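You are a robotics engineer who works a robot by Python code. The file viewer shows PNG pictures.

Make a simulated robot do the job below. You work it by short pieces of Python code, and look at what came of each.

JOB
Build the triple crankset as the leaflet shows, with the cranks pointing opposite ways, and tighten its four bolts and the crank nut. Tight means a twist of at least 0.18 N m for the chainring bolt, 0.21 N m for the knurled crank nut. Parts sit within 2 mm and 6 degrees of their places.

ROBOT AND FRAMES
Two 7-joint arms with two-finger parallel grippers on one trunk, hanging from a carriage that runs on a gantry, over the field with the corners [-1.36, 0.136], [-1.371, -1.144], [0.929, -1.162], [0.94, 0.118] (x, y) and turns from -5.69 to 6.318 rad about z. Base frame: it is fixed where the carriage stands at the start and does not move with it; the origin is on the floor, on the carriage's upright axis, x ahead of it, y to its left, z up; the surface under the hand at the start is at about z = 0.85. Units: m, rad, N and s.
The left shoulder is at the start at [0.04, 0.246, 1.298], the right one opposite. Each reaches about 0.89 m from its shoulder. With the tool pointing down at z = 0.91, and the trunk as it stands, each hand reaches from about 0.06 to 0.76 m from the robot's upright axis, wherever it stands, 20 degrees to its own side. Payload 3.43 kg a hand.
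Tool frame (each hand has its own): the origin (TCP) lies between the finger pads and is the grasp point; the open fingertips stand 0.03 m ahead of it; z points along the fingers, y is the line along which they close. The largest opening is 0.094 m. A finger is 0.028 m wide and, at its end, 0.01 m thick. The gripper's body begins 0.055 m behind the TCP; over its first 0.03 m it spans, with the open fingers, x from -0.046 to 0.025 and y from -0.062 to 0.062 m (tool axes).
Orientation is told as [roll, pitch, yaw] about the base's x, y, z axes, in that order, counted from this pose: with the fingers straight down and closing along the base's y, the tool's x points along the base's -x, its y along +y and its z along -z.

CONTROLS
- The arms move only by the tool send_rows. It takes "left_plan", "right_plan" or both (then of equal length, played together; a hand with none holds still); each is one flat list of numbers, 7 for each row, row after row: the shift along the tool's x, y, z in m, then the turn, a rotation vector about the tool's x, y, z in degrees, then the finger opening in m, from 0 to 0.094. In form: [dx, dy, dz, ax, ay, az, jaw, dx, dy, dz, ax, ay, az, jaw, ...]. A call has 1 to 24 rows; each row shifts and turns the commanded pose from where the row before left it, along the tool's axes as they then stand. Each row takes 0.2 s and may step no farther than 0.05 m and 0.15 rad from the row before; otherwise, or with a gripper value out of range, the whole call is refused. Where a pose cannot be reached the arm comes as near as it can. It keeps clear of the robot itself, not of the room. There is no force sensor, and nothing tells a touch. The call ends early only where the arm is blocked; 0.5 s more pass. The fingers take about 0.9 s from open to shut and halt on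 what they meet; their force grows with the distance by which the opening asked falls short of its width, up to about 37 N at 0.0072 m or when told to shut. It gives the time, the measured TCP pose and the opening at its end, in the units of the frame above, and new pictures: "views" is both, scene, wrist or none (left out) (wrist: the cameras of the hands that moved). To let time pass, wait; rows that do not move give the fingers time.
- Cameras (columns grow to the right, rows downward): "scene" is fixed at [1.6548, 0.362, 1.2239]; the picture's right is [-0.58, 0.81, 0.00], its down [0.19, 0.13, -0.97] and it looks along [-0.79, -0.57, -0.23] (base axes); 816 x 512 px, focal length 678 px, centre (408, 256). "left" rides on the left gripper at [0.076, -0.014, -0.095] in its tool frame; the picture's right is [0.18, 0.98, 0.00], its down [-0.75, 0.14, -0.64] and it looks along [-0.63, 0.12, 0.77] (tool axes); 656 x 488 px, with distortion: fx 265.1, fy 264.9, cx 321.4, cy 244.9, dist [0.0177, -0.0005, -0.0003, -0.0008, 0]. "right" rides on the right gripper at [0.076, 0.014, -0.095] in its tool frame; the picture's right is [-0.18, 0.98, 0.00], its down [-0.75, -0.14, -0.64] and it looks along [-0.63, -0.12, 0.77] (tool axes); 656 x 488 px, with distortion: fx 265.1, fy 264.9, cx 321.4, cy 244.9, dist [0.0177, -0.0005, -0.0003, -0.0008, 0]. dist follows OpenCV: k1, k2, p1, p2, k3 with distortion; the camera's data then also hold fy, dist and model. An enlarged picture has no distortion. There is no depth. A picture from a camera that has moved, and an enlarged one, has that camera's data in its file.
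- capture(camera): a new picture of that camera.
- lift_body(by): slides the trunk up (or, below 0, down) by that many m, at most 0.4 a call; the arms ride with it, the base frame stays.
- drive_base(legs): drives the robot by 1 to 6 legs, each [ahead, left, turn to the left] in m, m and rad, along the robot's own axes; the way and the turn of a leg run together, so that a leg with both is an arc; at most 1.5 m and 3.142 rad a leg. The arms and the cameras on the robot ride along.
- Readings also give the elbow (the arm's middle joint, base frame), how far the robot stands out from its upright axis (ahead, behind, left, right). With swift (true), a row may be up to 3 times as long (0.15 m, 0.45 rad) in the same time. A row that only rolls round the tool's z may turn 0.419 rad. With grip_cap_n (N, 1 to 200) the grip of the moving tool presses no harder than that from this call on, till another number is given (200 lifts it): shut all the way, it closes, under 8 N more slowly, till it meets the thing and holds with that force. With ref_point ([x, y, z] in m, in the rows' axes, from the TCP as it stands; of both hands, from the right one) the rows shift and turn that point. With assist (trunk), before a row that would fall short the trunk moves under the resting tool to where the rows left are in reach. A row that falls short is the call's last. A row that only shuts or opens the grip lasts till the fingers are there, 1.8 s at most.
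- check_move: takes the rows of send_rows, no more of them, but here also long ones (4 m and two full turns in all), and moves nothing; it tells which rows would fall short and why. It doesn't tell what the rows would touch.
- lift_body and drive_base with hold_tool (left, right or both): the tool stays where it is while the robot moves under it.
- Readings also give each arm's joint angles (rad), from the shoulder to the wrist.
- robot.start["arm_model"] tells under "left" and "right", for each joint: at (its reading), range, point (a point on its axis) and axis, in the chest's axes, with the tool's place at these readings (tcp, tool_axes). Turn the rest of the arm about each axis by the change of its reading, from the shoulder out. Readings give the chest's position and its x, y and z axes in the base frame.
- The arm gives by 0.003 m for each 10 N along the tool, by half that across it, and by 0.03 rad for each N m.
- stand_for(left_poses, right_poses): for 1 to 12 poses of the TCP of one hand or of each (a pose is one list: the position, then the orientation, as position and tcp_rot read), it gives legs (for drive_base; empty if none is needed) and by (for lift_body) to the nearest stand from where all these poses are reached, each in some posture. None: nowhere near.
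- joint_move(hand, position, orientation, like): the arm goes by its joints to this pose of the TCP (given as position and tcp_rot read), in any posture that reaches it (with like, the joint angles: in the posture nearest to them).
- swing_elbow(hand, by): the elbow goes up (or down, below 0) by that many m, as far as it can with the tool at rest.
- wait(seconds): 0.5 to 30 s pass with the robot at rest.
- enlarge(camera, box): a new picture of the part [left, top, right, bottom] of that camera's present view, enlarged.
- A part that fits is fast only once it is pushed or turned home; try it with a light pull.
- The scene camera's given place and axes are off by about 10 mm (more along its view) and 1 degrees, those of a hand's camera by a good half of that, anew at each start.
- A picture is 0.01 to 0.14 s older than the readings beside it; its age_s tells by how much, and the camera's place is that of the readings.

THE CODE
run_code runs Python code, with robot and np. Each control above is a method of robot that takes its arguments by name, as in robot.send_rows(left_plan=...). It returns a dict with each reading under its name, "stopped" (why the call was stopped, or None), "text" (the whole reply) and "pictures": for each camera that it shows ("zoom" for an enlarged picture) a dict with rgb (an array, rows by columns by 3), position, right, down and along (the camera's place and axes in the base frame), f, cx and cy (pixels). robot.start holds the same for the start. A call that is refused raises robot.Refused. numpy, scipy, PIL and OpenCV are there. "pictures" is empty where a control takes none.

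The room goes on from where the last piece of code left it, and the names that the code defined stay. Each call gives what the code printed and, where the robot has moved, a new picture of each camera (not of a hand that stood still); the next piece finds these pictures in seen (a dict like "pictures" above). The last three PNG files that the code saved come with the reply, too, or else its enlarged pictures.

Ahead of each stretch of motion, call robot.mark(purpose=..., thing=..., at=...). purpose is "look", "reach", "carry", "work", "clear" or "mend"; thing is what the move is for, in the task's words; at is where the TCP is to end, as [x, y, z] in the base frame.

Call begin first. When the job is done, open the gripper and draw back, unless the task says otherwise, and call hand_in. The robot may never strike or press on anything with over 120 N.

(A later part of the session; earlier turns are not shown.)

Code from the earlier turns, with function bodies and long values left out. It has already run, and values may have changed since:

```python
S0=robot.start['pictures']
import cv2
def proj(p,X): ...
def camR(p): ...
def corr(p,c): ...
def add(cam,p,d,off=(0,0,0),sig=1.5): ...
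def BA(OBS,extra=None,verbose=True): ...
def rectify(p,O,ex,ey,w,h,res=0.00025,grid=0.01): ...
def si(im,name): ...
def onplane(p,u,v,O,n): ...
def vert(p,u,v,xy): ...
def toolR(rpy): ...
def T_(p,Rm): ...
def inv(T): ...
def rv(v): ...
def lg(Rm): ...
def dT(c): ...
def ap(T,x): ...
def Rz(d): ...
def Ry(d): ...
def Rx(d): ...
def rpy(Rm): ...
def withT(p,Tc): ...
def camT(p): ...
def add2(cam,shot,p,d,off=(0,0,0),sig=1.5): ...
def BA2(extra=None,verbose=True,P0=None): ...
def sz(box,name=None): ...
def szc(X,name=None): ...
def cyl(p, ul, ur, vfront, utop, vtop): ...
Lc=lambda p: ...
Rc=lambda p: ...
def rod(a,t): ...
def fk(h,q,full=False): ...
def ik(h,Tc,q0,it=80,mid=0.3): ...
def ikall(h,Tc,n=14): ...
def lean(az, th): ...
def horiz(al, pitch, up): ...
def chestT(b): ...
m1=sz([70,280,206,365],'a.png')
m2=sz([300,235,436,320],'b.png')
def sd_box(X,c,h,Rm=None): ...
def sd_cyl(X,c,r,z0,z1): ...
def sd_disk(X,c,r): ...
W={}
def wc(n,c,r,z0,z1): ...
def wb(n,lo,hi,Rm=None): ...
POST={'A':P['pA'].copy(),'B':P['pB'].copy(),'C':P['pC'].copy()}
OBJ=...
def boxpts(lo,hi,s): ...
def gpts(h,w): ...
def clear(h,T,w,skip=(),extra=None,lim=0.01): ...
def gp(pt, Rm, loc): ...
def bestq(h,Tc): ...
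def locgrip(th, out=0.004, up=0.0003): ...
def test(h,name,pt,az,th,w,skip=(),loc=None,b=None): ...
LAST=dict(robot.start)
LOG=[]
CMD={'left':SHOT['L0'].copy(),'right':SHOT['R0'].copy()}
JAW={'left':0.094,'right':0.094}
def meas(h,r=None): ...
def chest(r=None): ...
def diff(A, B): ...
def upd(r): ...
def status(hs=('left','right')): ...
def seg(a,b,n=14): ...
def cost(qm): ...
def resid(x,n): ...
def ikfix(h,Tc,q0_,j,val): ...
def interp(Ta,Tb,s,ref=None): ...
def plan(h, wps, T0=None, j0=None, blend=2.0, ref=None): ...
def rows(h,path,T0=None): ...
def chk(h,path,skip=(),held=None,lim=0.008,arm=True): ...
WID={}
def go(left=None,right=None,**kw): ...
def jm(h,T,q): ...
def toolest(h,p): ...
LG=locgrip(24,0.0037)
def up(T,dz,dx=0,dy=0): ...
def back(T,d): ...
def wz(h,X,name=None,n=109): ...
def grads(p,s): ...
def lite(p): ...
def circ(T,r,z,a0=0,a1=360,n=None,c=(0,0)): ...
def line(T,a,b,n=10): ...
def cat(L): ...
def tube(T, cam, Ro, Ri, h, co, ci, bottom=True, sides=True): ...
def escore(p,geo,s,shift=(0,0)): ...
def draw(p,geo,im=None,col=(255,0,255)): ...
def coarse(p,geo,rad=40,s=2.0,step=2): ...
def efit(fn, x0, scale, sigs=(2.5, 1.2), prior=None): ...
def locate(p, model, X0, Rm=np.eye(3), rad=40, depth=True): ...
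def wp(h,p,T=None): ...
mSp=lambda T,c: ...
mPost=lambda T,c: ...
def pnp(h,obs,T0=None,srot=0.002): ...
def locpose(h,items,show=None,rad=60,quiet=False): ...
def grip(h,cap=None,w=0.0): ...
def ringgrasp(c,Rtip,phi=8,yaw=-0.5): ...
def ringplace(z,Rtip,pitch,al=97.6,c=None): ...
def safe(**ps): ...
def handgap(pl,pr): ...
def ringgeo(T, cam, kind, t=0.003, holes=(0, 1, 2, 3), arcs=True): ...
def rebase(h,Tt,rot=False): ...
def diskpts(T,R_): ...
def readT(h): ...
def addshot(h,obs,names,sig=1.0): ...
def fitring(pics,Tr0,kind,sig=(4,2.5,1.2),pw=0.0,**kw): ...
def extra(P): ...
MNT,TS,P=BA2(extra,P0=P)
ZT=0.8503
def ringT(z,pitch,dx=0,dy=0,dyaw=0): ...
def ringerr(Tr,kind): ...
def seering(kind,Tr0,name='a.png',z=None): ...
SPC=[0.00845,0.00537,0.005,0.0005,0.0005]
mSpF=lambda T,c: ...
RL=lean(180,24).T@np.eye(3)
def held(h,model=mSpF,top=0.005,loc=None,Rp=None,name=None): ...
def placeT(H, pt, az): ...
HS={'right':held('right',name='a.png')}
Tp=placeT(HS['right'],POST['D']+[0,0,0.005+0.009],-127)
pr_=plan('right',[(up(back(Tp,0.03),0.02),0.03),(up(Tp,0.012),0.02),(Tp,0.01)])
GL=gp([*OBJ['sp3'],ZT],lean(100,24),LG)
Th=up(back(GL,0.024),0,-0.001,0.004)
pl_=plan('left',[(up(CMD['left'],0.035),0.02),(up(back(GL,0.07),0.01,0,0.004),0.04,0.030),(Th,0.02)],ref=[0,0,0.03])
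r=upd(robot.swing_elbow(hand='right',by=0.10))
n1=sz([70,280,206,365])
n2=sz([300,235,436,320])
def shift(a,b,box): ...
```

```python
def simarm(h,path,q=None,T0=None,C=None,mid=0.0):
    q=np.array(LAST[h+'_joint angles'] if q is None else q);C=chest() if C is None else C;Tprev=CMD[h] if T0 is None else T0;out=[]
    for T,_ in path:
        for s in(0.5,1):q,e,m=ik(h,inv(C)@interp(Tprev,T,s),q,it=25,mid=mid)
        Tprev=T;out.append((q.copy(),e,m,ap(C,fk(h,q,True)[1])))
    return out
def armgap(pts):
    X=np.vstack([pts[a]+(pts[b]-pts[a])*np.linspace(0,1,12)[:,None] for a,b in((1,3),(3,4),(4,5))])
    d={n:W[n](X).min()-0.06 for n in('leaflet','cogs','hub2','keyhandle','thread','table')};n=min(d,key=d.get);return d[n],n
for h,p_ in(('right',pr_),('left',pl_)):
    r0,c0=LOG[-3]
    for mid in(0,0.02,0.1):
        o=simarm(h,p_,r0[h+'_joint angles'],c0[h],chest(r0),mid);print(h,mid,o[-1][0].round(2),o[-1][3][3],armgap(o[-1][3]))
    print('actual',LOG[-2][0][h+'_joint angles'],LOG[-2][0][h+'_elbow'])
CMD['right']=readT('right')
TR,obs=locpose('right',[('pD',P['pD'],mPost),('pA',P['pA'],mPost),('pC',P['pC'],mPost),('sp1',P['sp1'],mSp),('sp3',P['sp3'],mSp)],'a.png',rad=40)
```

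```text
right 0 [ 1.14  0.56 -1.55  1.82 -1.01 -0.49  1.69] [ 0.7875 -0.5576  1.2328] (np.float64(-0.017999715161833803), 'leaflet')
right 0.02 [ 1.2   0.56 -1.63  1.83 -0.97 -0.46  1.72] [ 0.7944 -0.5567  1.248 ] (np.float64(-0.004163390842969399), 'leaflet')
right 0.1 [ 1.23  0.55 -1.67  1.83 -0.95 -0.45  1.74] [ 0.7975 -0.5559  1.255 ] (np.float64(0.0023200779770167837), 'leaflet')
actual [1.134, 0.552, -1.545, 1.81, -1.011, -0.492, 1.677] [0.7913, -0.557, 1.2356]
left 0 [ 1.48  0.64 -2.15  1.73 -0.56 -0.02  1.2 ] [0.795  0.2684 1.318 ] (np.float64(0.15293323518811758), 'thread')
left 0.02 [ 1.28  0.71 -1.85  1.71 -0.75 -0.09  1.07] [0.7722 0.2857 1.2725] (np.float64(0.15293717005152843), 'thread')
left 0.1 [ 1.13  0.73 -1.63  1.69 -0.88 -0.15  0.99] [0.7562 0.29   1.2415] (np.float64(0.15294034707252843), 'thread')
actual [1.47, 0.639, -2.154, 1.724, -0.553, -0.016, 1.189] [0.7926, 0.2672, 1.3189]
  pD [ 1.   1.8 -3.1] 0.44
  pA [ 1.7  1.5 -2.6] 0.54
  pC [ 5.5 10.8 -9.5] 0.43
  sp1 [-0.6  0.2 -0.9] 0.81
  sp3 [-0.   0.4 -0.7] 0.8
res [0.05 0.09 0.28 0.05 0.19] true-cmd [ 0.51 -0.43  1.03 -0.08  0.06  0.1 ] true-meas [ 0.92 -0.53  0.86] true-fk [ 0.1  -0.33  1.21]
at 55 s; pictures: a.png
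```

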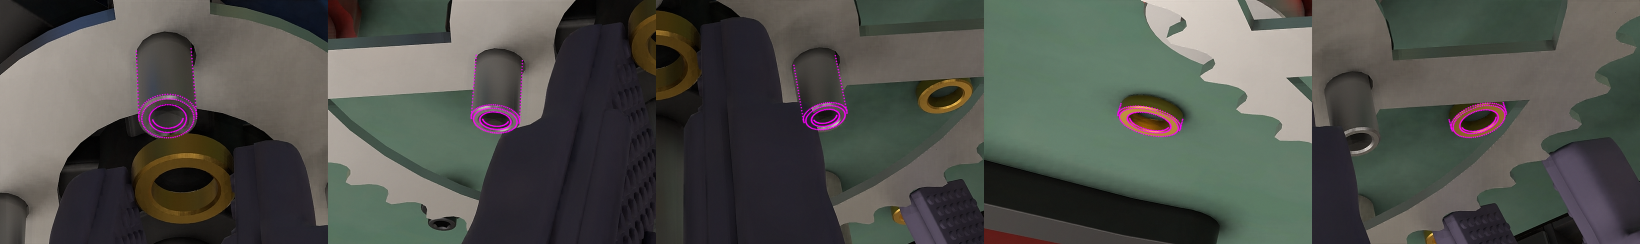

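```python
def chk(h,path,skip=(),held=None,lim=0.008,arm=True,T0=None,q=None):
    worst={};prev=(CMD[h] if T0 is None else T0,JAW[h])
    for i,(T,j) in enumerate(path):
        for Tm,jm_ in((interp(prev[0],T,0.5),(prev[1]+j)/2),(T,j)):
            for d,g,n in clear(h,Tm,max(jm_,WID.get(h,0)),skip,held,lim):
                if (g,n) not in worst or d<worst[(g,n)][0]:worst[(g,n)]=(float(d),i)
        prev=(T,j)
    o=simarm(h,path,q,T0);ag=min(armgap(x[3]) for x in o)
    print(h,len(path),'rows; near:',sorted([(v[0],v[1],)+k for k,v in worst.items()])[:7],'| arm gap %.3f %s, ik err %.4f, margin %.2f'%(ag[0],ag[1],max(x[1] for x in o),min(x[2] for x in o)),o[-1][0].round(2))
    return min([v[0] for v in worst.values()]+[99]),ag[0],max(x[1] for x in o)
p_=wp('right',obs[0][0],TR);Rc_=camR(p_)
mk=lambda x:tube(T_(P['pD']+Rc_[:,0]*x[0]+Rc_[:,1]*x[1],np.eye(3)),p_['position'],x[2],x[3],0.015,x[4],x[5],bottom=False)
x,s=efit(lambda x:[(p_,mk(x))],[0,0,0.005,0.0027,0.0005,0.0005],[1e-4]*6,sigs=(2,1.2));print(x*1000,s)
si(cv2.resize(draw(p_,mk(x))[100:440,180:480],None,fx=2,fy=2,interpolation=cv2.INTER_CUBIC),'a.png')
print('spacer top - post top',(ap(TR,HS['right'][:3,3])-POST['D'])*1000,(TR@HS['right'])[:3,2])
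```

```text
[-0.0336  0.2308  4.9983  3.172   0.4426  0.4488] 0.6366027794905246
spacer top - post top [-0.873   1.903  15.7034] [0.0041 0.0038 1.    ]
at 55 s; pictures: a.png
```

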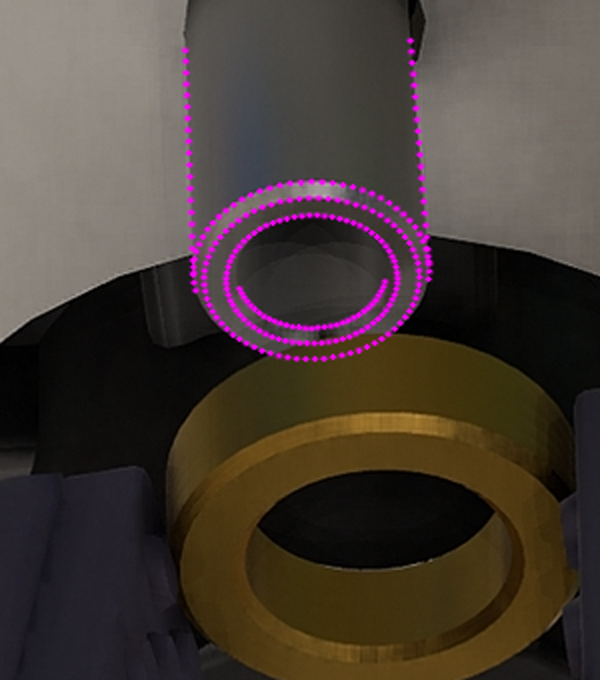

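```python
PST=[0.005,0.00317,0.012,0.00045,0.00045]
def locpose(h,items,show=None,rad=60,quiet=False,minscore=0.35):
    obs=[];ims=[];Tg=T_(0.5*(CMD[h][:3,3]+readT(h)[:3,3]),meas(h)[:3,:3])
    for n,X0,m in items:
        u,v=proj(wp(h,S0[h],Tg),X0)[0]
        if not(8<u<648 and 8<v<480):continue
        p=wz(h,X0);q_=wp(h,p,Tg);uv,X,s=locate(q_,m,X0,rad=rad,depth=False)
        ims.append(draw(q_,m(T_(X,np.eye(3)),q_['position'])))
        if not quiet:print(' ',n,((X-X0)*1000).round(1),round(s,2),end=';')
        if s>minscore:obs.append((p,np.array(X0),uv))
    Tt,e=pnp(h,obs,Tg)
    while e.max()>0.45 and len(obs)>3:
        print('drop',e.round(2));obs.pop(int(e.argmax()));Tt,e=pnp(h,obs,Tg)
    print('res',e.round(2),'true-cmd',diff(CMD[h],Tt),'true-read',diff(readT(h),Tt)[:3])
    if show:si(cv2.resize(np.hstack(ims),None,fx=0.4,fy=0.4,interpolation=cv2.INTER_AREA),show)
    return Tt,obs
TR,obs=locpose('right',[('pD',P['pD'],mPost),('pA',P['pA'],mPost),('pC',P['pC'],mPost),('sp1',P['sp1'],mSp),('sp3',P['sp3'],mSp)],None,rad=40)
print('spacer top - post top',(ap(TR,HS['right'][:3,3])-POST['D'])*1000)
rebase('right',TR,True)
robot.mark(purpose='carry',thing='spacer',at=[float(a) for a in Tp[:3,3]])
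Tp=placeT(HS['right'],POST['D']+[0,0,0.005+0.003],-127)
r=go(right=plan('right',[(up(Tp,0.003),0.005),(Tp,0.003)],blend=1))
TR,obs=locpose('right',[('pD',P['pD'],mPost),('pA',P['pA'],mPost),('pC',P['pC'],mPost),('sp1',P['sp1'],mSp),('sp3',P['sp3'],mSp)],'a.png',rad=30)
print('spacer top - post top',(ap(TR,HS['right'][:3,3])-POST['D'])*1000)
```

```text
pD [-0.6  0.3 -0.5] 0.63;  pA [-0.6  0.2 -0.6] 0.68;  pC [-0.5  0.2 -0.5] 0.49;  sp1 [-0.7  0.1 -0.9] 0.81;  sp3 [-0.2 -0.1 -0.4] 0.8;res [0.03 0.07 0.09 0.06 0.09] true-cmd [ 0.27 -0.55  0.87 -0.03 -0.01  0.1 ] true-read [ 0.27 -0.55  0.87]
spacer top - post top [-1.0726  1.8096 15.542 ]
right pos [ 0.9235 -0.1973  0.9429] meas-cmd [-0.47 -0.87 -1.84  0.13 -0.09 -0.13] w 0.0164 q [ 1.5   0.46 -2.07  1.84 -0.67 -0.34  1.89] elb [0.8235, -0.5284, 1.33]
t 56.3 chest [0.4716, -0.1592, 1.3648] [0.4675, -0.159, 0.002]
  pD [0.4 0.9 1.9] 0.35;  pA [-1.7 -0.2 -2.6] 0.15;  pC [0.  0.3 0.5] 0.62;  sp1 [-0.4  0.8  0.5] 0.82;  sp3 [0.3 0.1 0.6] 0.61;drop [0.67 0.53 0.15 0.06]
res [0.04 0.01 0.04] true-cmd [-0.41 -1.34 -0.88  0.13 -0.06 -0.08] true-read [-0.54 -0.78  0.97]
spacer top - post top [-0.3741 -1.2814  7.1309]
at 56 s; pictures: scene, right, a.png
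```

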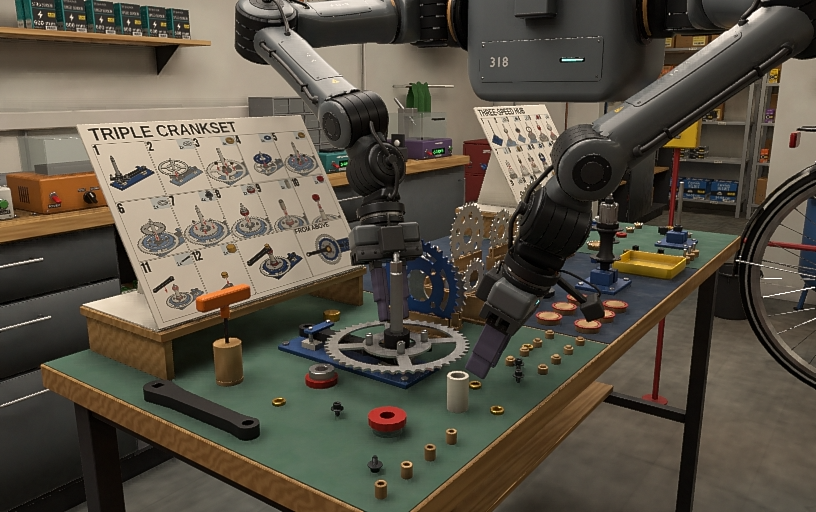

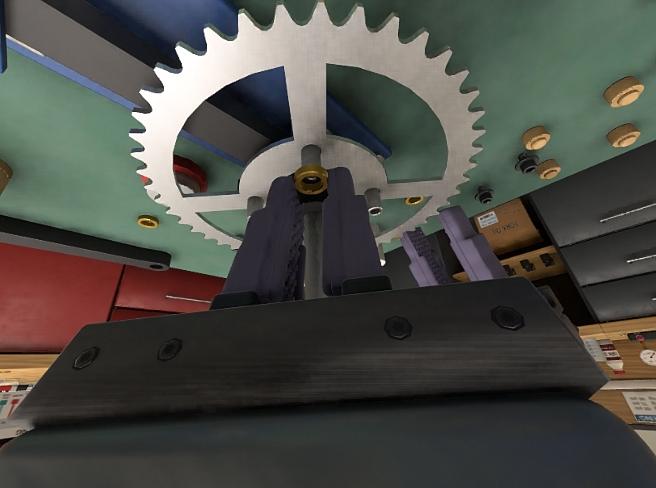

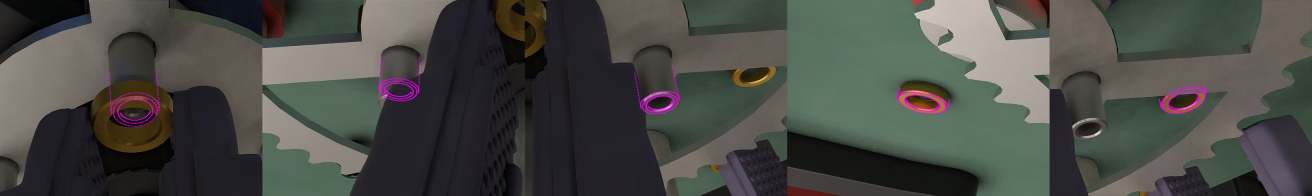

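```python
RAW={h:CMD[h].copy() for h in CMD};HIST={'left':[],'right':[]}
def go(left=None,right=None,quiet=False,**kw):
    ps={h:p for h,p in(('left',left),('right',right)) if p};n=max(len(p) for p in ps.values())
    ps={h:p+[p[-1]]*(n-len(p)) for h,p in ps.items()};nc=int(np.ceil(n/24));cuts=[round(n*k/nc) for k in range(nc+1)]
    for a_,b_ in zip(cuts[:-1],cuts[1:]):
        q0s={h:LAST[h+'_joint angles'] for h in ps};C0_=chest()
        r=robot.send_rows(**{h+'_plan':rows(h,p[a_:b_]) for h,p in ps.items()},**kw)
        rec={}
        for h,p in ps.items():
            D=RAW[h]@inv(CMD[h]);rec[h]=dict(raw0=RAW[h].copy(),path=[(D@T,j) for T,j in p[a_:b_]],q0=q0s[h],C=C0_)
            RAW[h]=D@p[b_-1][0];CMD[h]=p[b_-1][0].copy();JAW[h]=p[b_-1][1]
        upd(r)
        for h in ps:rec[h].update(read=readT(h),q=LAST[h+'_joint angles'],true=None);HIST[h].append(rec[h])
        if r.get('stopped') or 'short' in r['text']:print(r['text']);break
    if not quiet:status(tuple(ps))
    return r
def settrue(h,T,rot=True):
    if HIST[h]:HIST[h][-1]['true']=T.copy()
    rebase(h,T,rot)
def status(hs=('left','right')):
    for h in hs: print(h,'pos',np.array(LAST[h+'_position']),'read-cmd',diff(CMD[h],readT(h)),'w',LAST[h+'_width'],'q',np.round(LAST[h+'_joint angles'],2),'elb',np.round(LAST[h+'_elbow'],3))
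rebase('right',TR,True);RAW['right']=CMD['right'].copy()
Tp=placeT(HS['right'],POST['D']+[0,0,0.005+0.001],-127)
Tp=T_(Tp[:3,3],Tp[:3,:3]);Tp=gp(POST['D']+[0,0,0.006],TR[:3,:3],HS['right'][:3,3])
r=go(right=[(Tp,0.0)])
TR,obs=locpose('right',[('pC',P['pC'],mPost),('sp1',P['sp1'],mSp),('sp3',P['sp3'],mSp)],None,rad=30)
print('spacer top - post top',(ap(TR,HS['right'][:3,3])-POST['D'])*1000)
w1=wp('right',wz('right',POST['D']),TR)
si(draw(w1,cat([mPost(T_(POST['D'],np.eye(3)),w1['position']),mSpF(TR@HS['right'],w1['position'])])),'a.png')
```

```text
right pos [ 0.9246 -0.1961  0.9433] read-cmd [ 0.77 -0.02  0.81 -0.05 -0.06  0.01] w 0.0164 q [ 1.53  0.45 -2.09  1.84 -0.66 -0.33  1.91] elb [ 0.826 -0.528  1.331]
  pC [-0.7  0.2 -0.6] 0.68;  sp1 [-0.9  0.6 -0.5] 0.82;  sp3 [-0.6  0.3 -0.4] 0.67;res [0.06 0.01 0.06] true-cmd [ 0.88 -0.6   1.25 -0.01 -0.03  0.08] true-read [ 0.11 -0.57  0.44]
spacer top - post top [ 0.8933 -0.5977  7.2515]
at 57 s; pictures: scene, a.png
```

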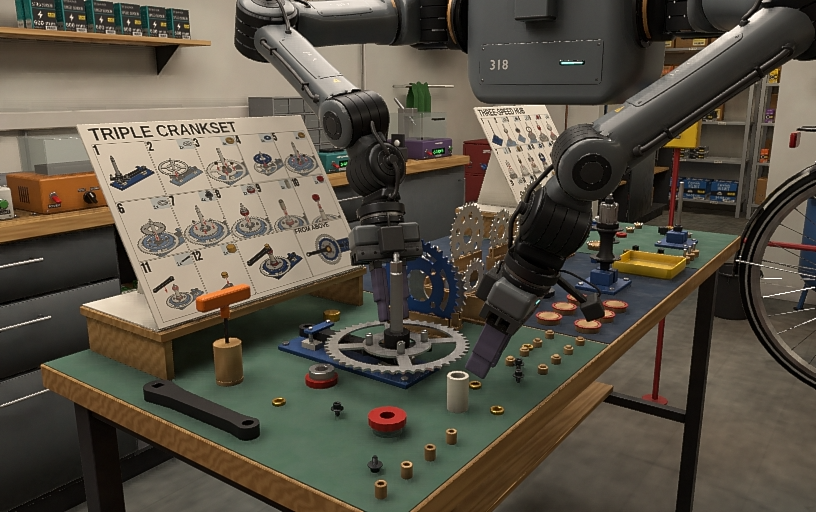

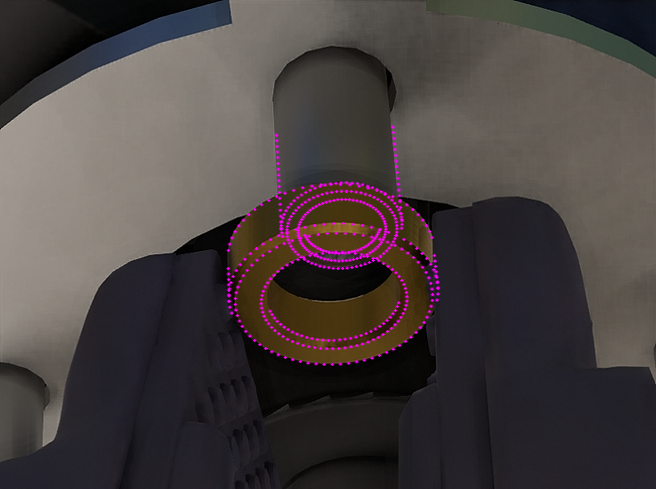

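```python
HIST['right'][-1]['true']=TR.copy()
r=go(right=plan('right',[(up(CMD['right'],-0.0065),0.002)],blend=1))
TR,obs=locpose('right',[('pC',P['pC'],mPost),('sp1',P['sp1'],mSp),('sp3',P['sp3'],mSp),('cupA',P['cupA'],lambda T,c:tube(T,c,0.017,0.009,0.01,0.0005,0.0005,bottom=False))],None,rad=30)
H=held('right')
print('spacer top - post top',(ap(TR,H[:3,3])-POST['D'])*1000)
w1=wp('right',wz('right',POST['D']),TR)
si(draw(w1,cat([mPost(T_(POST['D'],np.eye(3)),w1['position'])])),'a.png')
```

```text
right pos [ 0.9231 -0.1953  0.9358] read-cmd [-0.53  0.89 -0.19 -0.01  0.04 -0.04] w 0.0163 q [ 1.51  0.45 -2.1   1.83 -0.65 -0.33  1.89] elb [ 0.826 -0.529  1.325]
  pC [-0.9  0.6 -0.4] 0.63;  sp1 [-0.6  0.3 -0.4] 0.81;  sp3 [-0.7  0.5 -0.3] 0.46;  cupA [-0.5  0.1 -0.6] 0.19;res [0.07 0.01 0.07] true-cmd [ 0.73 -0.02  0.22  0.01  0.06 -0.  ] true-read [ 1.26 -0.91  0.42]
held: off [ 0.08 -0.04 -0.13] tilt [0.3 3.4] score 0.74 y -0.04
spacer top - post top [ 0.639   0.047  -0.2748]
at 58 s; pictures: scene, right, a.png
```

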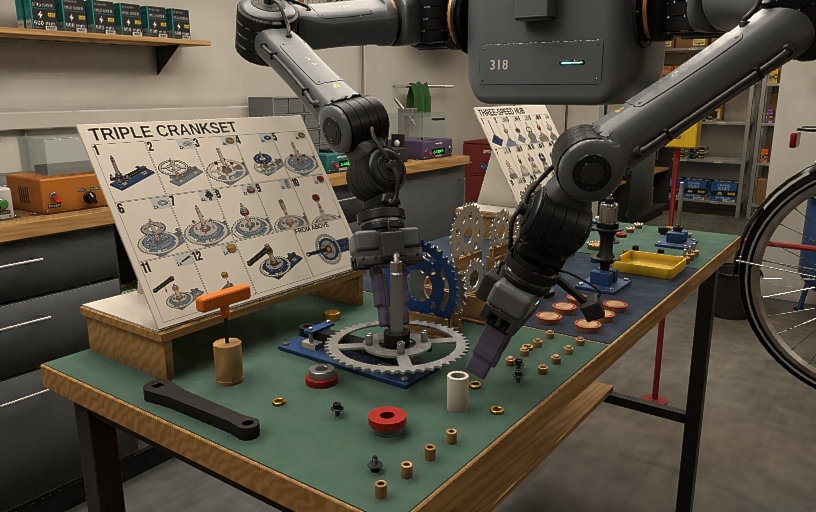

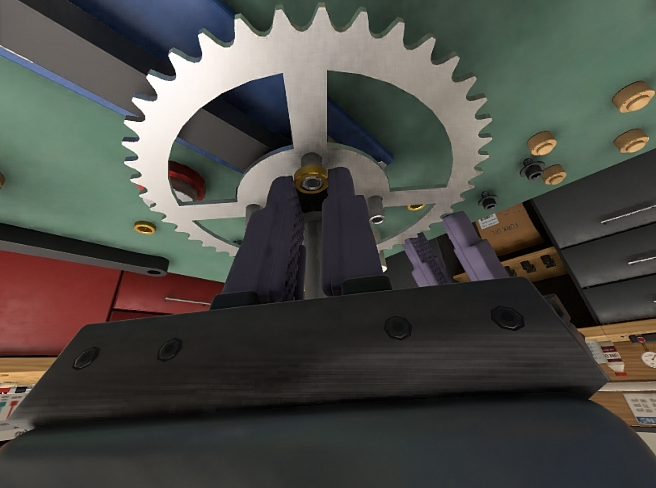

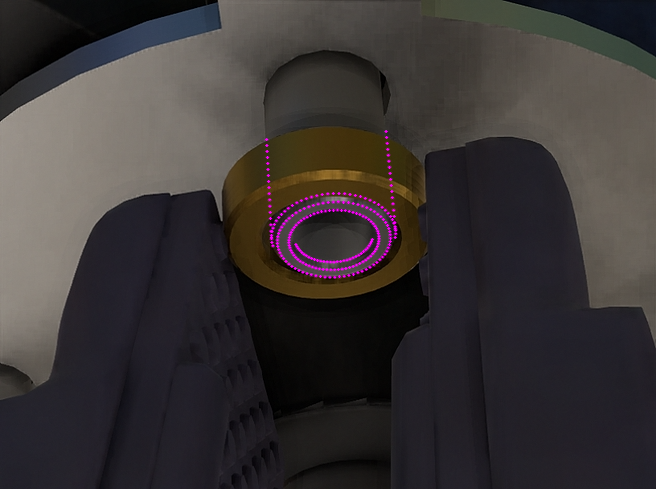

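```python
settrue('right',TR,False)
TL,obs=locpose('left',[(k,P[k],mSp) for k in('sp3','sp2','sp4','sp5')],None,rad=50)
rebase('left',TL,True);RAW['left']=CMD['left'].copy()
GL=gp([*OBJ['sp3'],ZT],lean(100,24),LG)
pl_=plan('left',[(back(GL,0.014),0.008),(GL,0.005,0.026)],blend=1)
T0=CMD['right'].copy()
pr_=[(T0,0.024)]*3+plan('right',[(back(T0,0.02),0.012)],j0=0.024,blend=1)
chk('left',pl_,('table','sp3'));chk('right',pr_)
robot.mark(purpose='reach',thing='spacer',at=[float(a) for a in GL[:3,3]])
r=go(left=pl_,right=pr_);WID['right']=0
TL,obs=locpose('left',[(k,P[k],mSp) for k in('sp3','sp2','sp4','sp5')],None,rad=30);print(diff(GL,TL))
w1=wz('right',POST['D'],'a.png');w2=wz('left',P['sp3'],'b.png')
```

```text
sp3 [1.4 0.1 0.6] 0.84;  sp2 [1.1 0.  0.6] 0.91;  sp4 [2.2 0.2 0.9] 0.71;res [0.03 0.05 0.05] true-cmd [-3.16  0.5  -0.22 -0.04  0.31 -0.23] true-read [ 0.06  0.33 -0.16]
left 6 rows; near: [(4.9, 5, 'fing', 'bigon')] | arm gap 0.134 thread, ik err 0.0000, margin 0.42 [ 1.43  0.58 -2.15  1.66 -0.53 -0.02  1.19]
right 6 rows; near: [(3.1, 0, 'fing', 'postD'), (3.4, 0, 'fing', 'hub'), (6.9, 0, 'cam', 'ring_blue'), (7.1, 0, 'fing', 'spindle')] | arm gap 0.067 leaflet, ik err 0.0000, margin 0.47 [ 1.55  0.48 -2.09  1.88 -0.68 -0.33  1.92]
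left pos [ 0.9309 -0.0518  0.8833] read-cmd [-0.78  0.7  -0.31  0.22 -0.03  0.34] w 0.0264 q [ 1.42  0.59 -2.14  1.66 -0.54 -0.03  1.19] elb [0.801 0.253 1.298]
right pos [ 0.9188 -0.2028  0.9541] read-cmd [-0.64  0.68  0.52  0.03 -0.07 -0.06] w 0.0234 q [ 1.54  0.48 -2.08  1.89 -0.69 -0.33  1.92] elb [ 0.821 -0.535  1.337]
  sp3 [ 0.   0.2 -0.4] 0.84;  sp2 [ 0.3  0.4 -0.5] 0.89;  sp4 [-0.1  0.  -0.1] 0.71;res [0.04 0.04 0.05] true-cmd [-0.38 -0.17 -0.03  0.19 -0.06  0.25] true-read [ 0.39 -0.87  0.27]
[-0.38 -0.17 -0.03  0.19 -0.06  0.25]
at 60 s; pictures: scene, right, left, a.png, b.png
```

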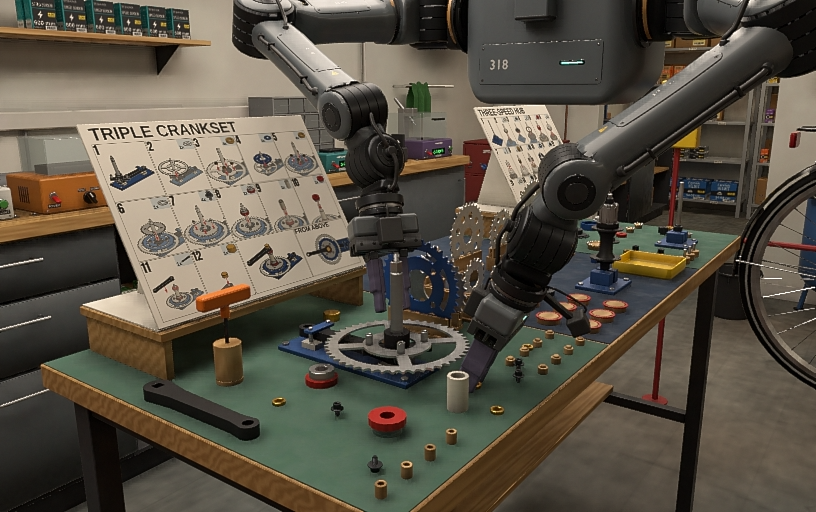

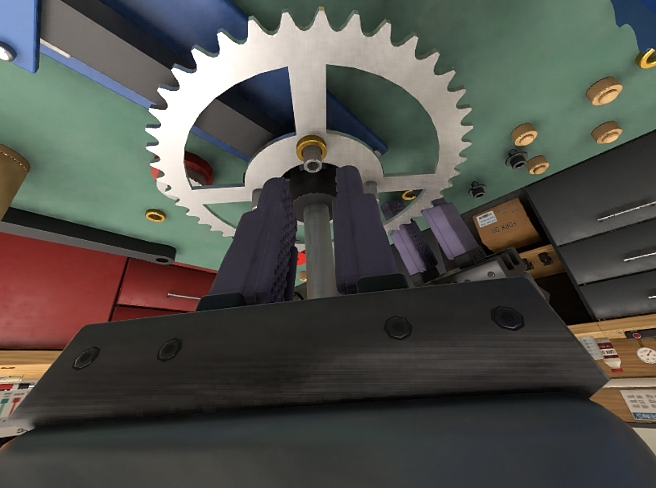

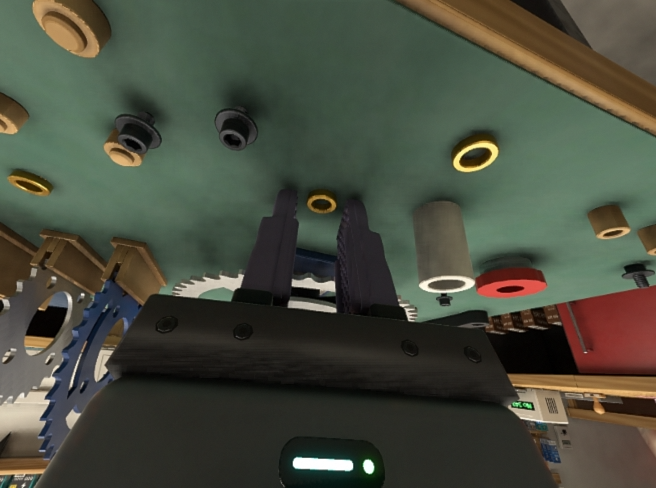

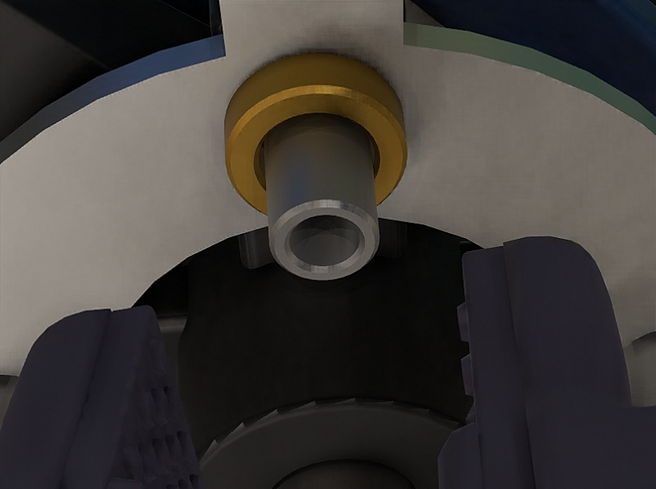

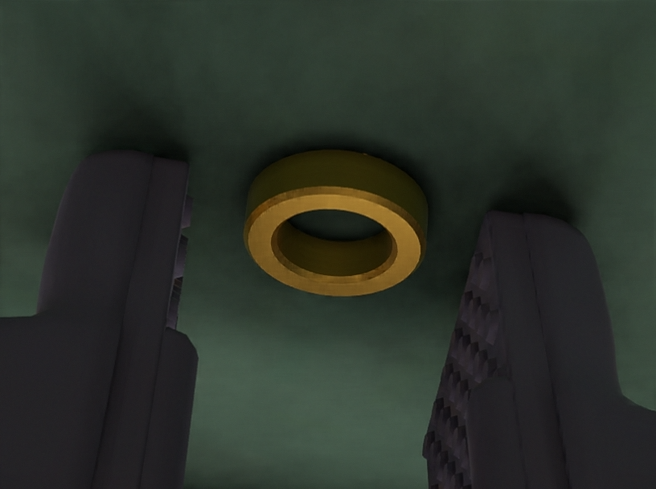

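```python
settrue('left',TL,False)
r=grip('left',16);WID['left']=0.017;W.pop('sp3')
Tp=placeT(T_(LG+RL[:,2]*0.005,RL),POST['C']+[0,0,0.014],132)
robot.mark(purpose='carry',thing='spacer',at=[float(a) for a in Tp[:3,3]])
r=go(left=plan('left',[(back(CMD['left'],0.04),0.016)],blend=1.5))
z0=LAST['chest position'][2]
r=upd(robot.lift_body(by=0.07));dz=LAST['chest position'][2]-z0;print(dz)
for h in CMD:CMD[h]=up(CMD[h],0.07);RAW[h]=up(RAW[h],0.07)
status()
HS['left']=held('left',name='a.png')
Tp=placeT(HS['left'],POST['C']+[0,0,0.014],132)
pl_=plan('left',[(up(back(Tp,0.02),0.02),0.03),(Tp,0.01)])
GR=gp([*OBJ['sp1'],ZT],lean(-152,24),LG)
pr_=plan('right',[(gp([0.98,-0.235,1.0],lean(-138,24),LG),0.035),(up(GR,0.07,-0.01),0.04,0.030),(up(GR,0.018),0.015)])
chk('left',pl_,lim=0.015);chk('right',pr_,lim=0.015);print(handgap(pl_,pr_))
```

```text
left pos [ 0.9304 -0.0515  0.8833] read-cmd [-1.2   0.98 -0.3   0.01  0.04  0.3 ] w 0.0161 q [ 1.42  0.59 -2.14  1.66 -0.54 -0.03  1.19] elb [0.801 0.253 1.298]
left pos [ 0.9324 -0.0365  0.919 ] read-cmd [ 3.27 -1.52 -0.9  -0.06 -0.01  0.27] w 0.0161 q [ 1.48  0.65 -2.13  1.74 -0.58 -0.01  1.2 ] elb [0.794 0.271 1.327]
0.06580000000000008
left pos [ 0.9322 -0.0366  0.988 ] read-cmd [ 3.62  0.19 -1.97  0.05 -0.01  0.32] w 0.0161 q [ 1.51  0.65 -2.15  1.74 -0.57 -0.01  1.21] elb [0.795 0.273 1.398]
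right pos [ 0.9177 -0.2031  1.0248] read-cmd [-1.96  0.62  0.26  0.01  0.01 -0.03] w 0.0234 q [ 1.55  0.48 -2.09  1.89 -0.68 -0.33  1.92] elb [ 0.824 -0.538  1.409]
held: off [ 1.04 -0.03 -0.3 ] tilt [-0.  -0.5] score 0.79 y -0.03
left 10 rows; near: [(9.8, 9, 'fing', 'spindle'), (10.8, 9, 'fing', 'postC'), (14.3, 9, 'fing', 'thread')] | arm gap 0.095 thread, ik err 0.0000, margin 0.42 [ 1.33  0.39 -2.04  1.69 -0.63 -0.43  1.86]
right 12 rows; near: [(10.3, 1, 'fing', 'spindle'), (14.4, 11, 'fing', 'sp1'), (14.8, 1, 'fing', 'thread')] | arm gap 0.057 keyhandle, ik err 0.0000, margin 0.48 [ 1.24  0.12 -2.09  0.83 -0.55 -0.04  1.92]
0.08678752337256293
at 65 s; pictures: scene, right, left, a.png
```

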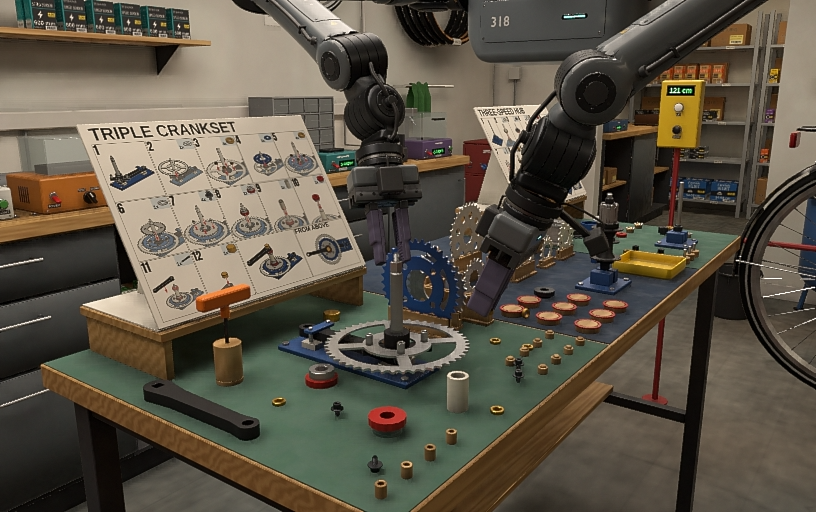

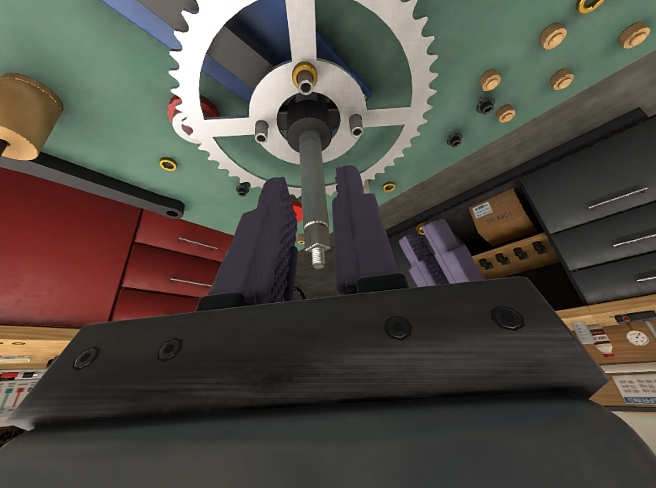

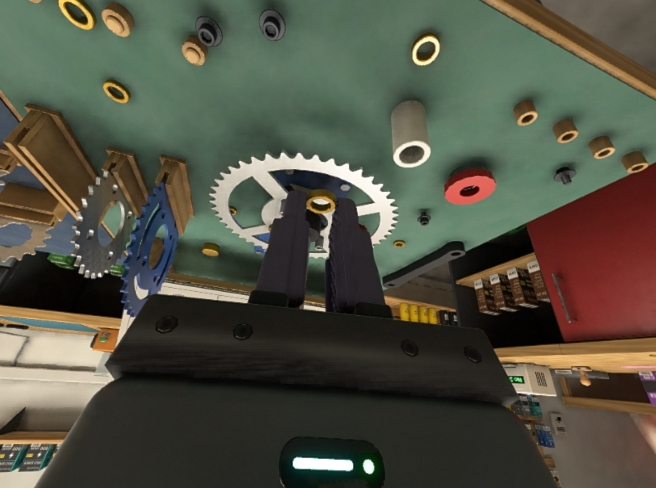

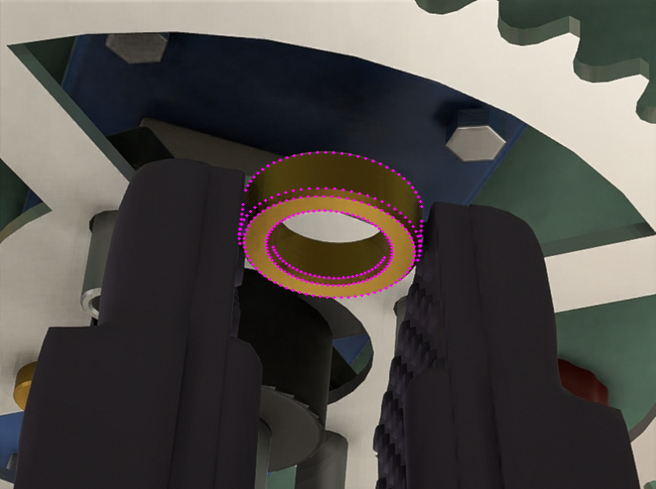

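```python
pr_=plan('right',[(gp([0.975,-0.245,1.0],lean(-138,24),LG),0.03),(up(GR,0.07,-0.01),0.04,0.030),(up(GR,0.018),0.015)])
a_=chk('right',pr_,lim=0.015)
if a_[0]>8 and safe(left=pl_,right=pr_):
    r=go(left=pl_,right=pr_)
    TL,obs=locpose('left',[(k,P[k],mPost) for k in('pC','pB','pD')]+[('sp8',P['sp8'],mSp),('sp2',P['sp2'],mSp)],'a.png',rad=50)
    print('spacer top - post top',(ap(TL,HS['left'][:3,3])-POST['C'])*1000)
    s1=szc(POST['C']);Hw=TL@HS['left'];uv,X,s=locate(s1,mSp,Hw[:3,3],rad=8,depth=False);print('scene says',(X-Hw[:3,3])*1000,s)
    si(draw(s1,mSp(T_(X,np.eye(3)),s1['position'])),'b.png')
```

```text
right 12 rows; near: [(14.4, 11, 'fing', 'sp1'), (14.7, 1, 'fing', 'spindle')] | arm gap 0.057 keyhandle, ik err 0.0000, margin 0.48 [ 1.24  0.12 -2.09  0.83 -0.55 -0.04  1.92]
left pos [ 0.9271 -0.1388  0.9512] read-cmd [ 2.83 -1.18  0.1  -0.01 -0.06 -0.02] w 0.0161 q [ 1.31  0.39 -2.02  1.68 -0.64 -0.44  1.84] elb [0.82  0.189 1.337]
right pos [ 1.111  -0.2315  0.901 ] read-cmd [-2.77 -1.01 -0.38  0.02  0.17  0.38] w 0.0297 q [ 1.24  0.13 -2.09  0.84 -0.55 -0.04  1.92] elb [ 0.826 -0.425  1.311]
  pC [-1.5 -0.8 -1.2] 0.82;  pB [-1.2 -0.7 -1. ] 0.86;  pD [-1.6 -1.1 -0.9] 0.8;  sp8 [-2.4 -1.7 -1.3] 0.56;  sp2 [-0.9  0.1 -1.5] 0.58;res [0.06 0.09 0.05 0.1  0.09] true-cmd [ 3.6  -0.61  0.26  0.08 -0.14  0.1 ] true-read [0.77 0.57 0.17]
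spacer top - post top [ 3.6749 -0.5633 14.2662]
scene says [ 0.2449  1.442  -4.2508] 0.2935020024993934
at 67 s; pictures: scene, right, left, a.png, b.png
```

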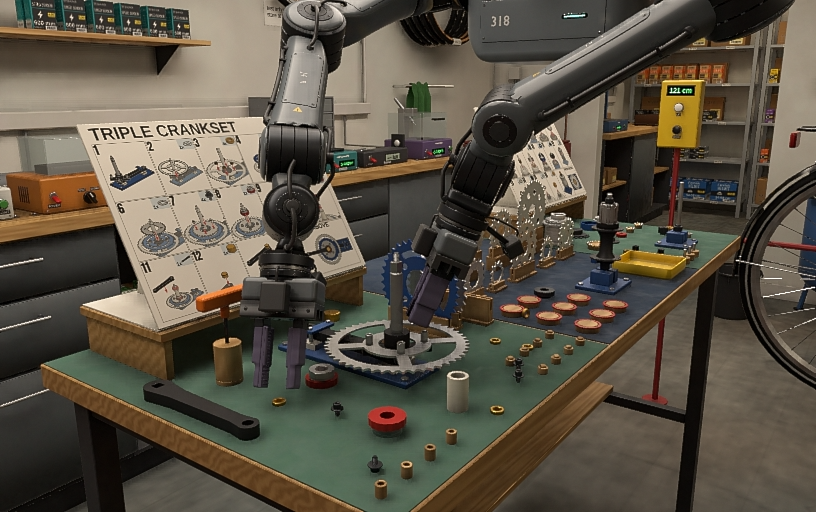

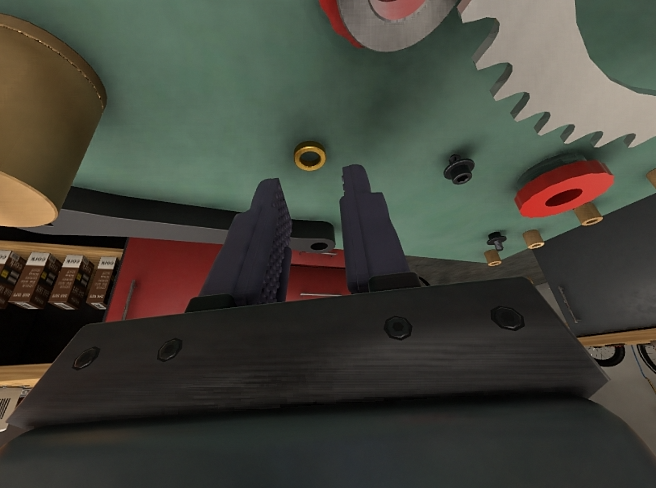

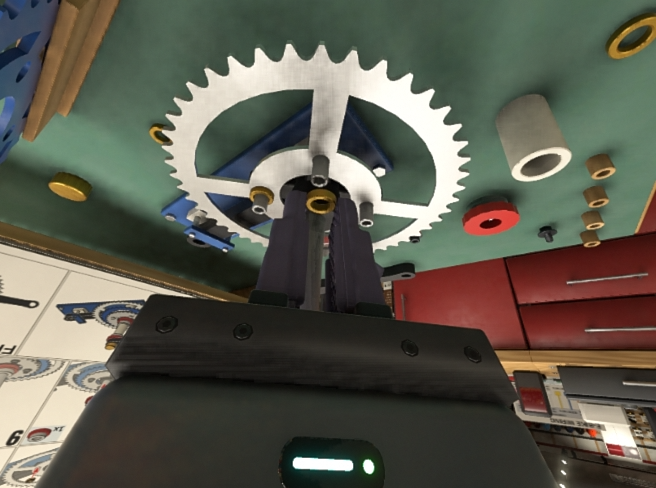

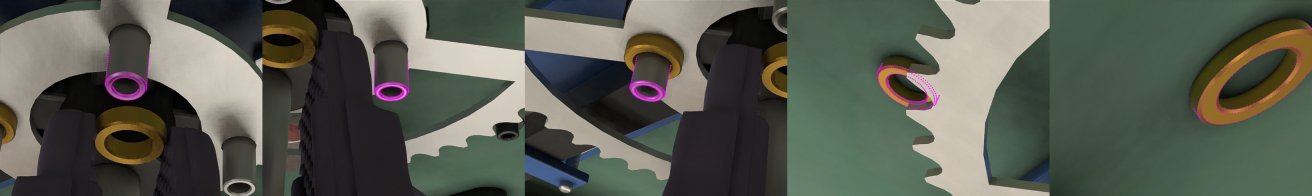

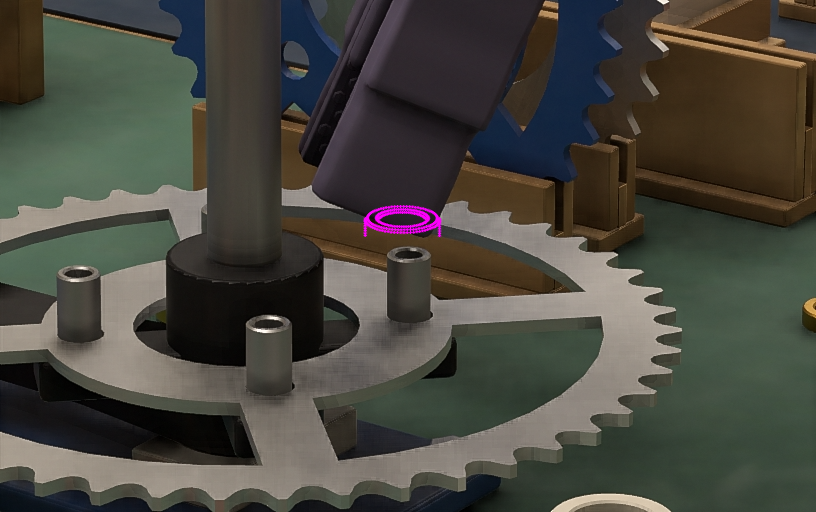

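```python
settrue('left',TL)
p=withT(wz('left',ap(CMD['left'],LG)),MNT['left']);X0=LG+RL[:,2]*0.005
for nm,m in(('full',mSpF),('top',mSp),('faces',lambda T,c:cat([circ(T,SPC[0]-SPC[3],0),circ(T,SPC[1]+SPC[4],0)]))):
    uv,X,s=locate(p,m,X0,RL,rad=20);print(nm,(RL.T@(X-X0)*1000).round(2),round(s,2))
for k in('sp2','sp8'):
    q_=wp('left',wz('left',P[k]),TL);uv,X,s=locate(q_,mSp,P[k],rad=10);print(k,((X-P[k])*1000).round(2),round(s,2),np.linalg.norm(X-q_['position']))
q_=wp('left',wz('left',P['pD']),TL);Xs=np.r_[P['pD'][:2],ZT+0.0482];uv,X,s=locate(q_,mSpF,Xs,rad=15);print('on D',((X-Xs)*1000).round(2),s)
mTube=lambda T,c:tube(T,c,0.006,0.0032,0.012,0.0005,0.0005,bottom=False)
q_=wp('right',wz('right',P['sp1']),readT('right'));uv,X,s=locate(q_,mSp,P['sp1'],rad=50);print('sp1',((X-P['sp1'])*1000).round(2),s)
TRs=up(readT('right'),*(P['sp1']-X)[[2,0,1]]);print('size based',diff(CMD['right'],TRs))
TR,obs=locpose('right',[('sp1',P['sp1'],mSp),('t1',P['t1'],mTube),('t2',P['t2'],mTube),('cupB',P['cupB'],lambda T,c:circ(T,0.009,0))],'a.png',rad=40)
```

```text
full [ 0.3  -0.09  0.16] 0.75
top [ 0.35 -0.1   0.13] 0.72
faces [ 0.22 -0.12  0.23] 0.86
sp2 [-0.04 -0.11  0.1 ] 0.62 0.21778257676098056
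sp8 [-0.12  0.52  0.42] 0.58 0.24601205783128027
on D [-0.4   0.49  0.29] 0.6374724428981658
sp1 [-0.63 -0.28 -0.63] 0.7813745244289803
size based [-2.14 -0.73  0.24  0.02  0.17  0.38]
  sp1 [ 0.1 -0.   0.2] 0.76;  t2 [ 0.8 -1.5  0.4] 0.72;  cupB [ 0.7 -1.5  0.2] 0.62;res [0.05 0.11 0.09] true-cmd [-2.57 -0.72  0.64 -0.16  0.18  0.39] true-read [0.2  0.29 1.02]
at 67 s; pictures: a.png
```

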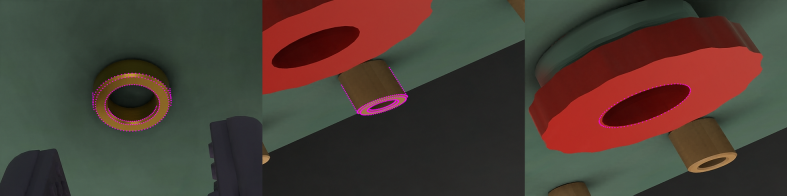

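```python
def heldS(h,z0=0.0,model=mSp,top=0.005,loc=None,Rp=None,name=None,wz_=0.7):
    loc=LG if loc is None else loc;Rp=RL if Rp is None else Rp
    X0=loc+Rp[:,2]*top;p=withT(wz(h,ap(CMD[h],X0)),MNT[h])
    uv,X,s=locate(p,model,X0,Rp,rad=30);d=X-p['position'];d/=np.linalg.norm(d)
    e=Rp.T@(X-X0);X2=X+d*(z0-e[2])/(d@Rp[:,2])*wz_
    print('held: size-based',(e*1000).round(2),'used',(Rp.T@(X2-X0)*1000).round(2),'score',round(s,2))
    if name:si(draw(p,model(T_(X,Rp),p['position'])),name)
    return T_(X2,Rp)
HS['left']=heldS('left')
settrue('right',interp(TR,TRs,0.5))
Tp=gp(POST['C']+[0,0,0.008],CMD['left'][:3,:3],HS['left'][:3,3])
pl_=plan('left',[(up(Tp,0.004),0.005),(Tp,0.002)],blend=1)
pr_=plan('right',[(up(GR,0.010),0.008),(GR,0.004,0.026)],blend=1)
r=go(left=pl_,right=pr_)
def overpost(h,k,marks,name=None,top=True):
    T,obs=locpose(h,marks,None,rad=30,quiet=True);e=(ap(T,HS[h][:3,3])-POST[k])*1000;print(h,'held top - post',k,e.round(2))
    if name:
        w=wp(h,wz(h,POST[k]),T);si(draw(w,mPost(T_(POST[k],np.eye(3)),w['position'])),name)
    if HIST[h]:HIST[h][-1]['true']=T.copy()
    return T,e
MK={'C':[(k,P[k],mPost) for k in('pB','pD')]+[('sp8',P['sp8'],mSp),('sp2',P['sp2'],mSp)]}
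TL,e=overpost('left','C',MK['C'],'a.png')
TR,obs=locpose('right',[('sp1',P['sp1'],mSp),('t2',P['t2'],mTube),('cupB',P['cupB'],lambda T,c:circ(T,0.009,0))],None,rad=30);print(diff(GR,TR))
q_=wp('right',obs[0][0],CMD['right']);uv,X,s=locate(q_,mSp,P['sp1'],rad=30);print('size-based err',((P['sp1']-X)*1000).round(2))
```

```text
held: size-based [ 0.36 -0.07  0.13] used [ 0.49 -0.06  0.04] score 0.73
left pos [ 0.9231 -0.1379  0.9425] read-cmd [-0.75  0.08 -1.35 -0.11  0.05  0.04] w 0.0161 q [ 1.3   0.39 -2.02  1.67 -0.62 -0.44  1.83] elb [0.817 0.192 1.336]
right pos [ 1.1146 -0.2294  0.8835] read-cmd [ 0.88  1.06 -0.08  0.1  -0.35 -0.53] w 0.0254 q [ 1.19  0.08 -2.09  0.73 -0.52 -0.02  1.9 ] elb [ 0.82  -0.404  1.292]
res [0.1  0.06 0.03 0.05] true-cmd [-0.18  0.35 -0.79  0.01 -0.03  0.03] true-read [0.57 0.28 0.55]
left held top - post C [-0.16  0.36  7.21]
  sp1 [ 0.  -0.7 -0.5] 0.76;  t2 [0.3 0.  0.7] 0.72;  cupB [-0.1  0.1 -0. ] 0.79;res [0.03 0.23 0.2 ] true-cmd [ 1.15  1.53 -0.19 -0.06 -0.37 -0.41] true-read [ 0.27  0.47 -0.11]
[ 1.15  1.53 -0.19 -0.06 -0.37 -0.41]
size-based err [1.11 1.41 0.04]
at 69 s; pictures: scene, right, left, a.png
```

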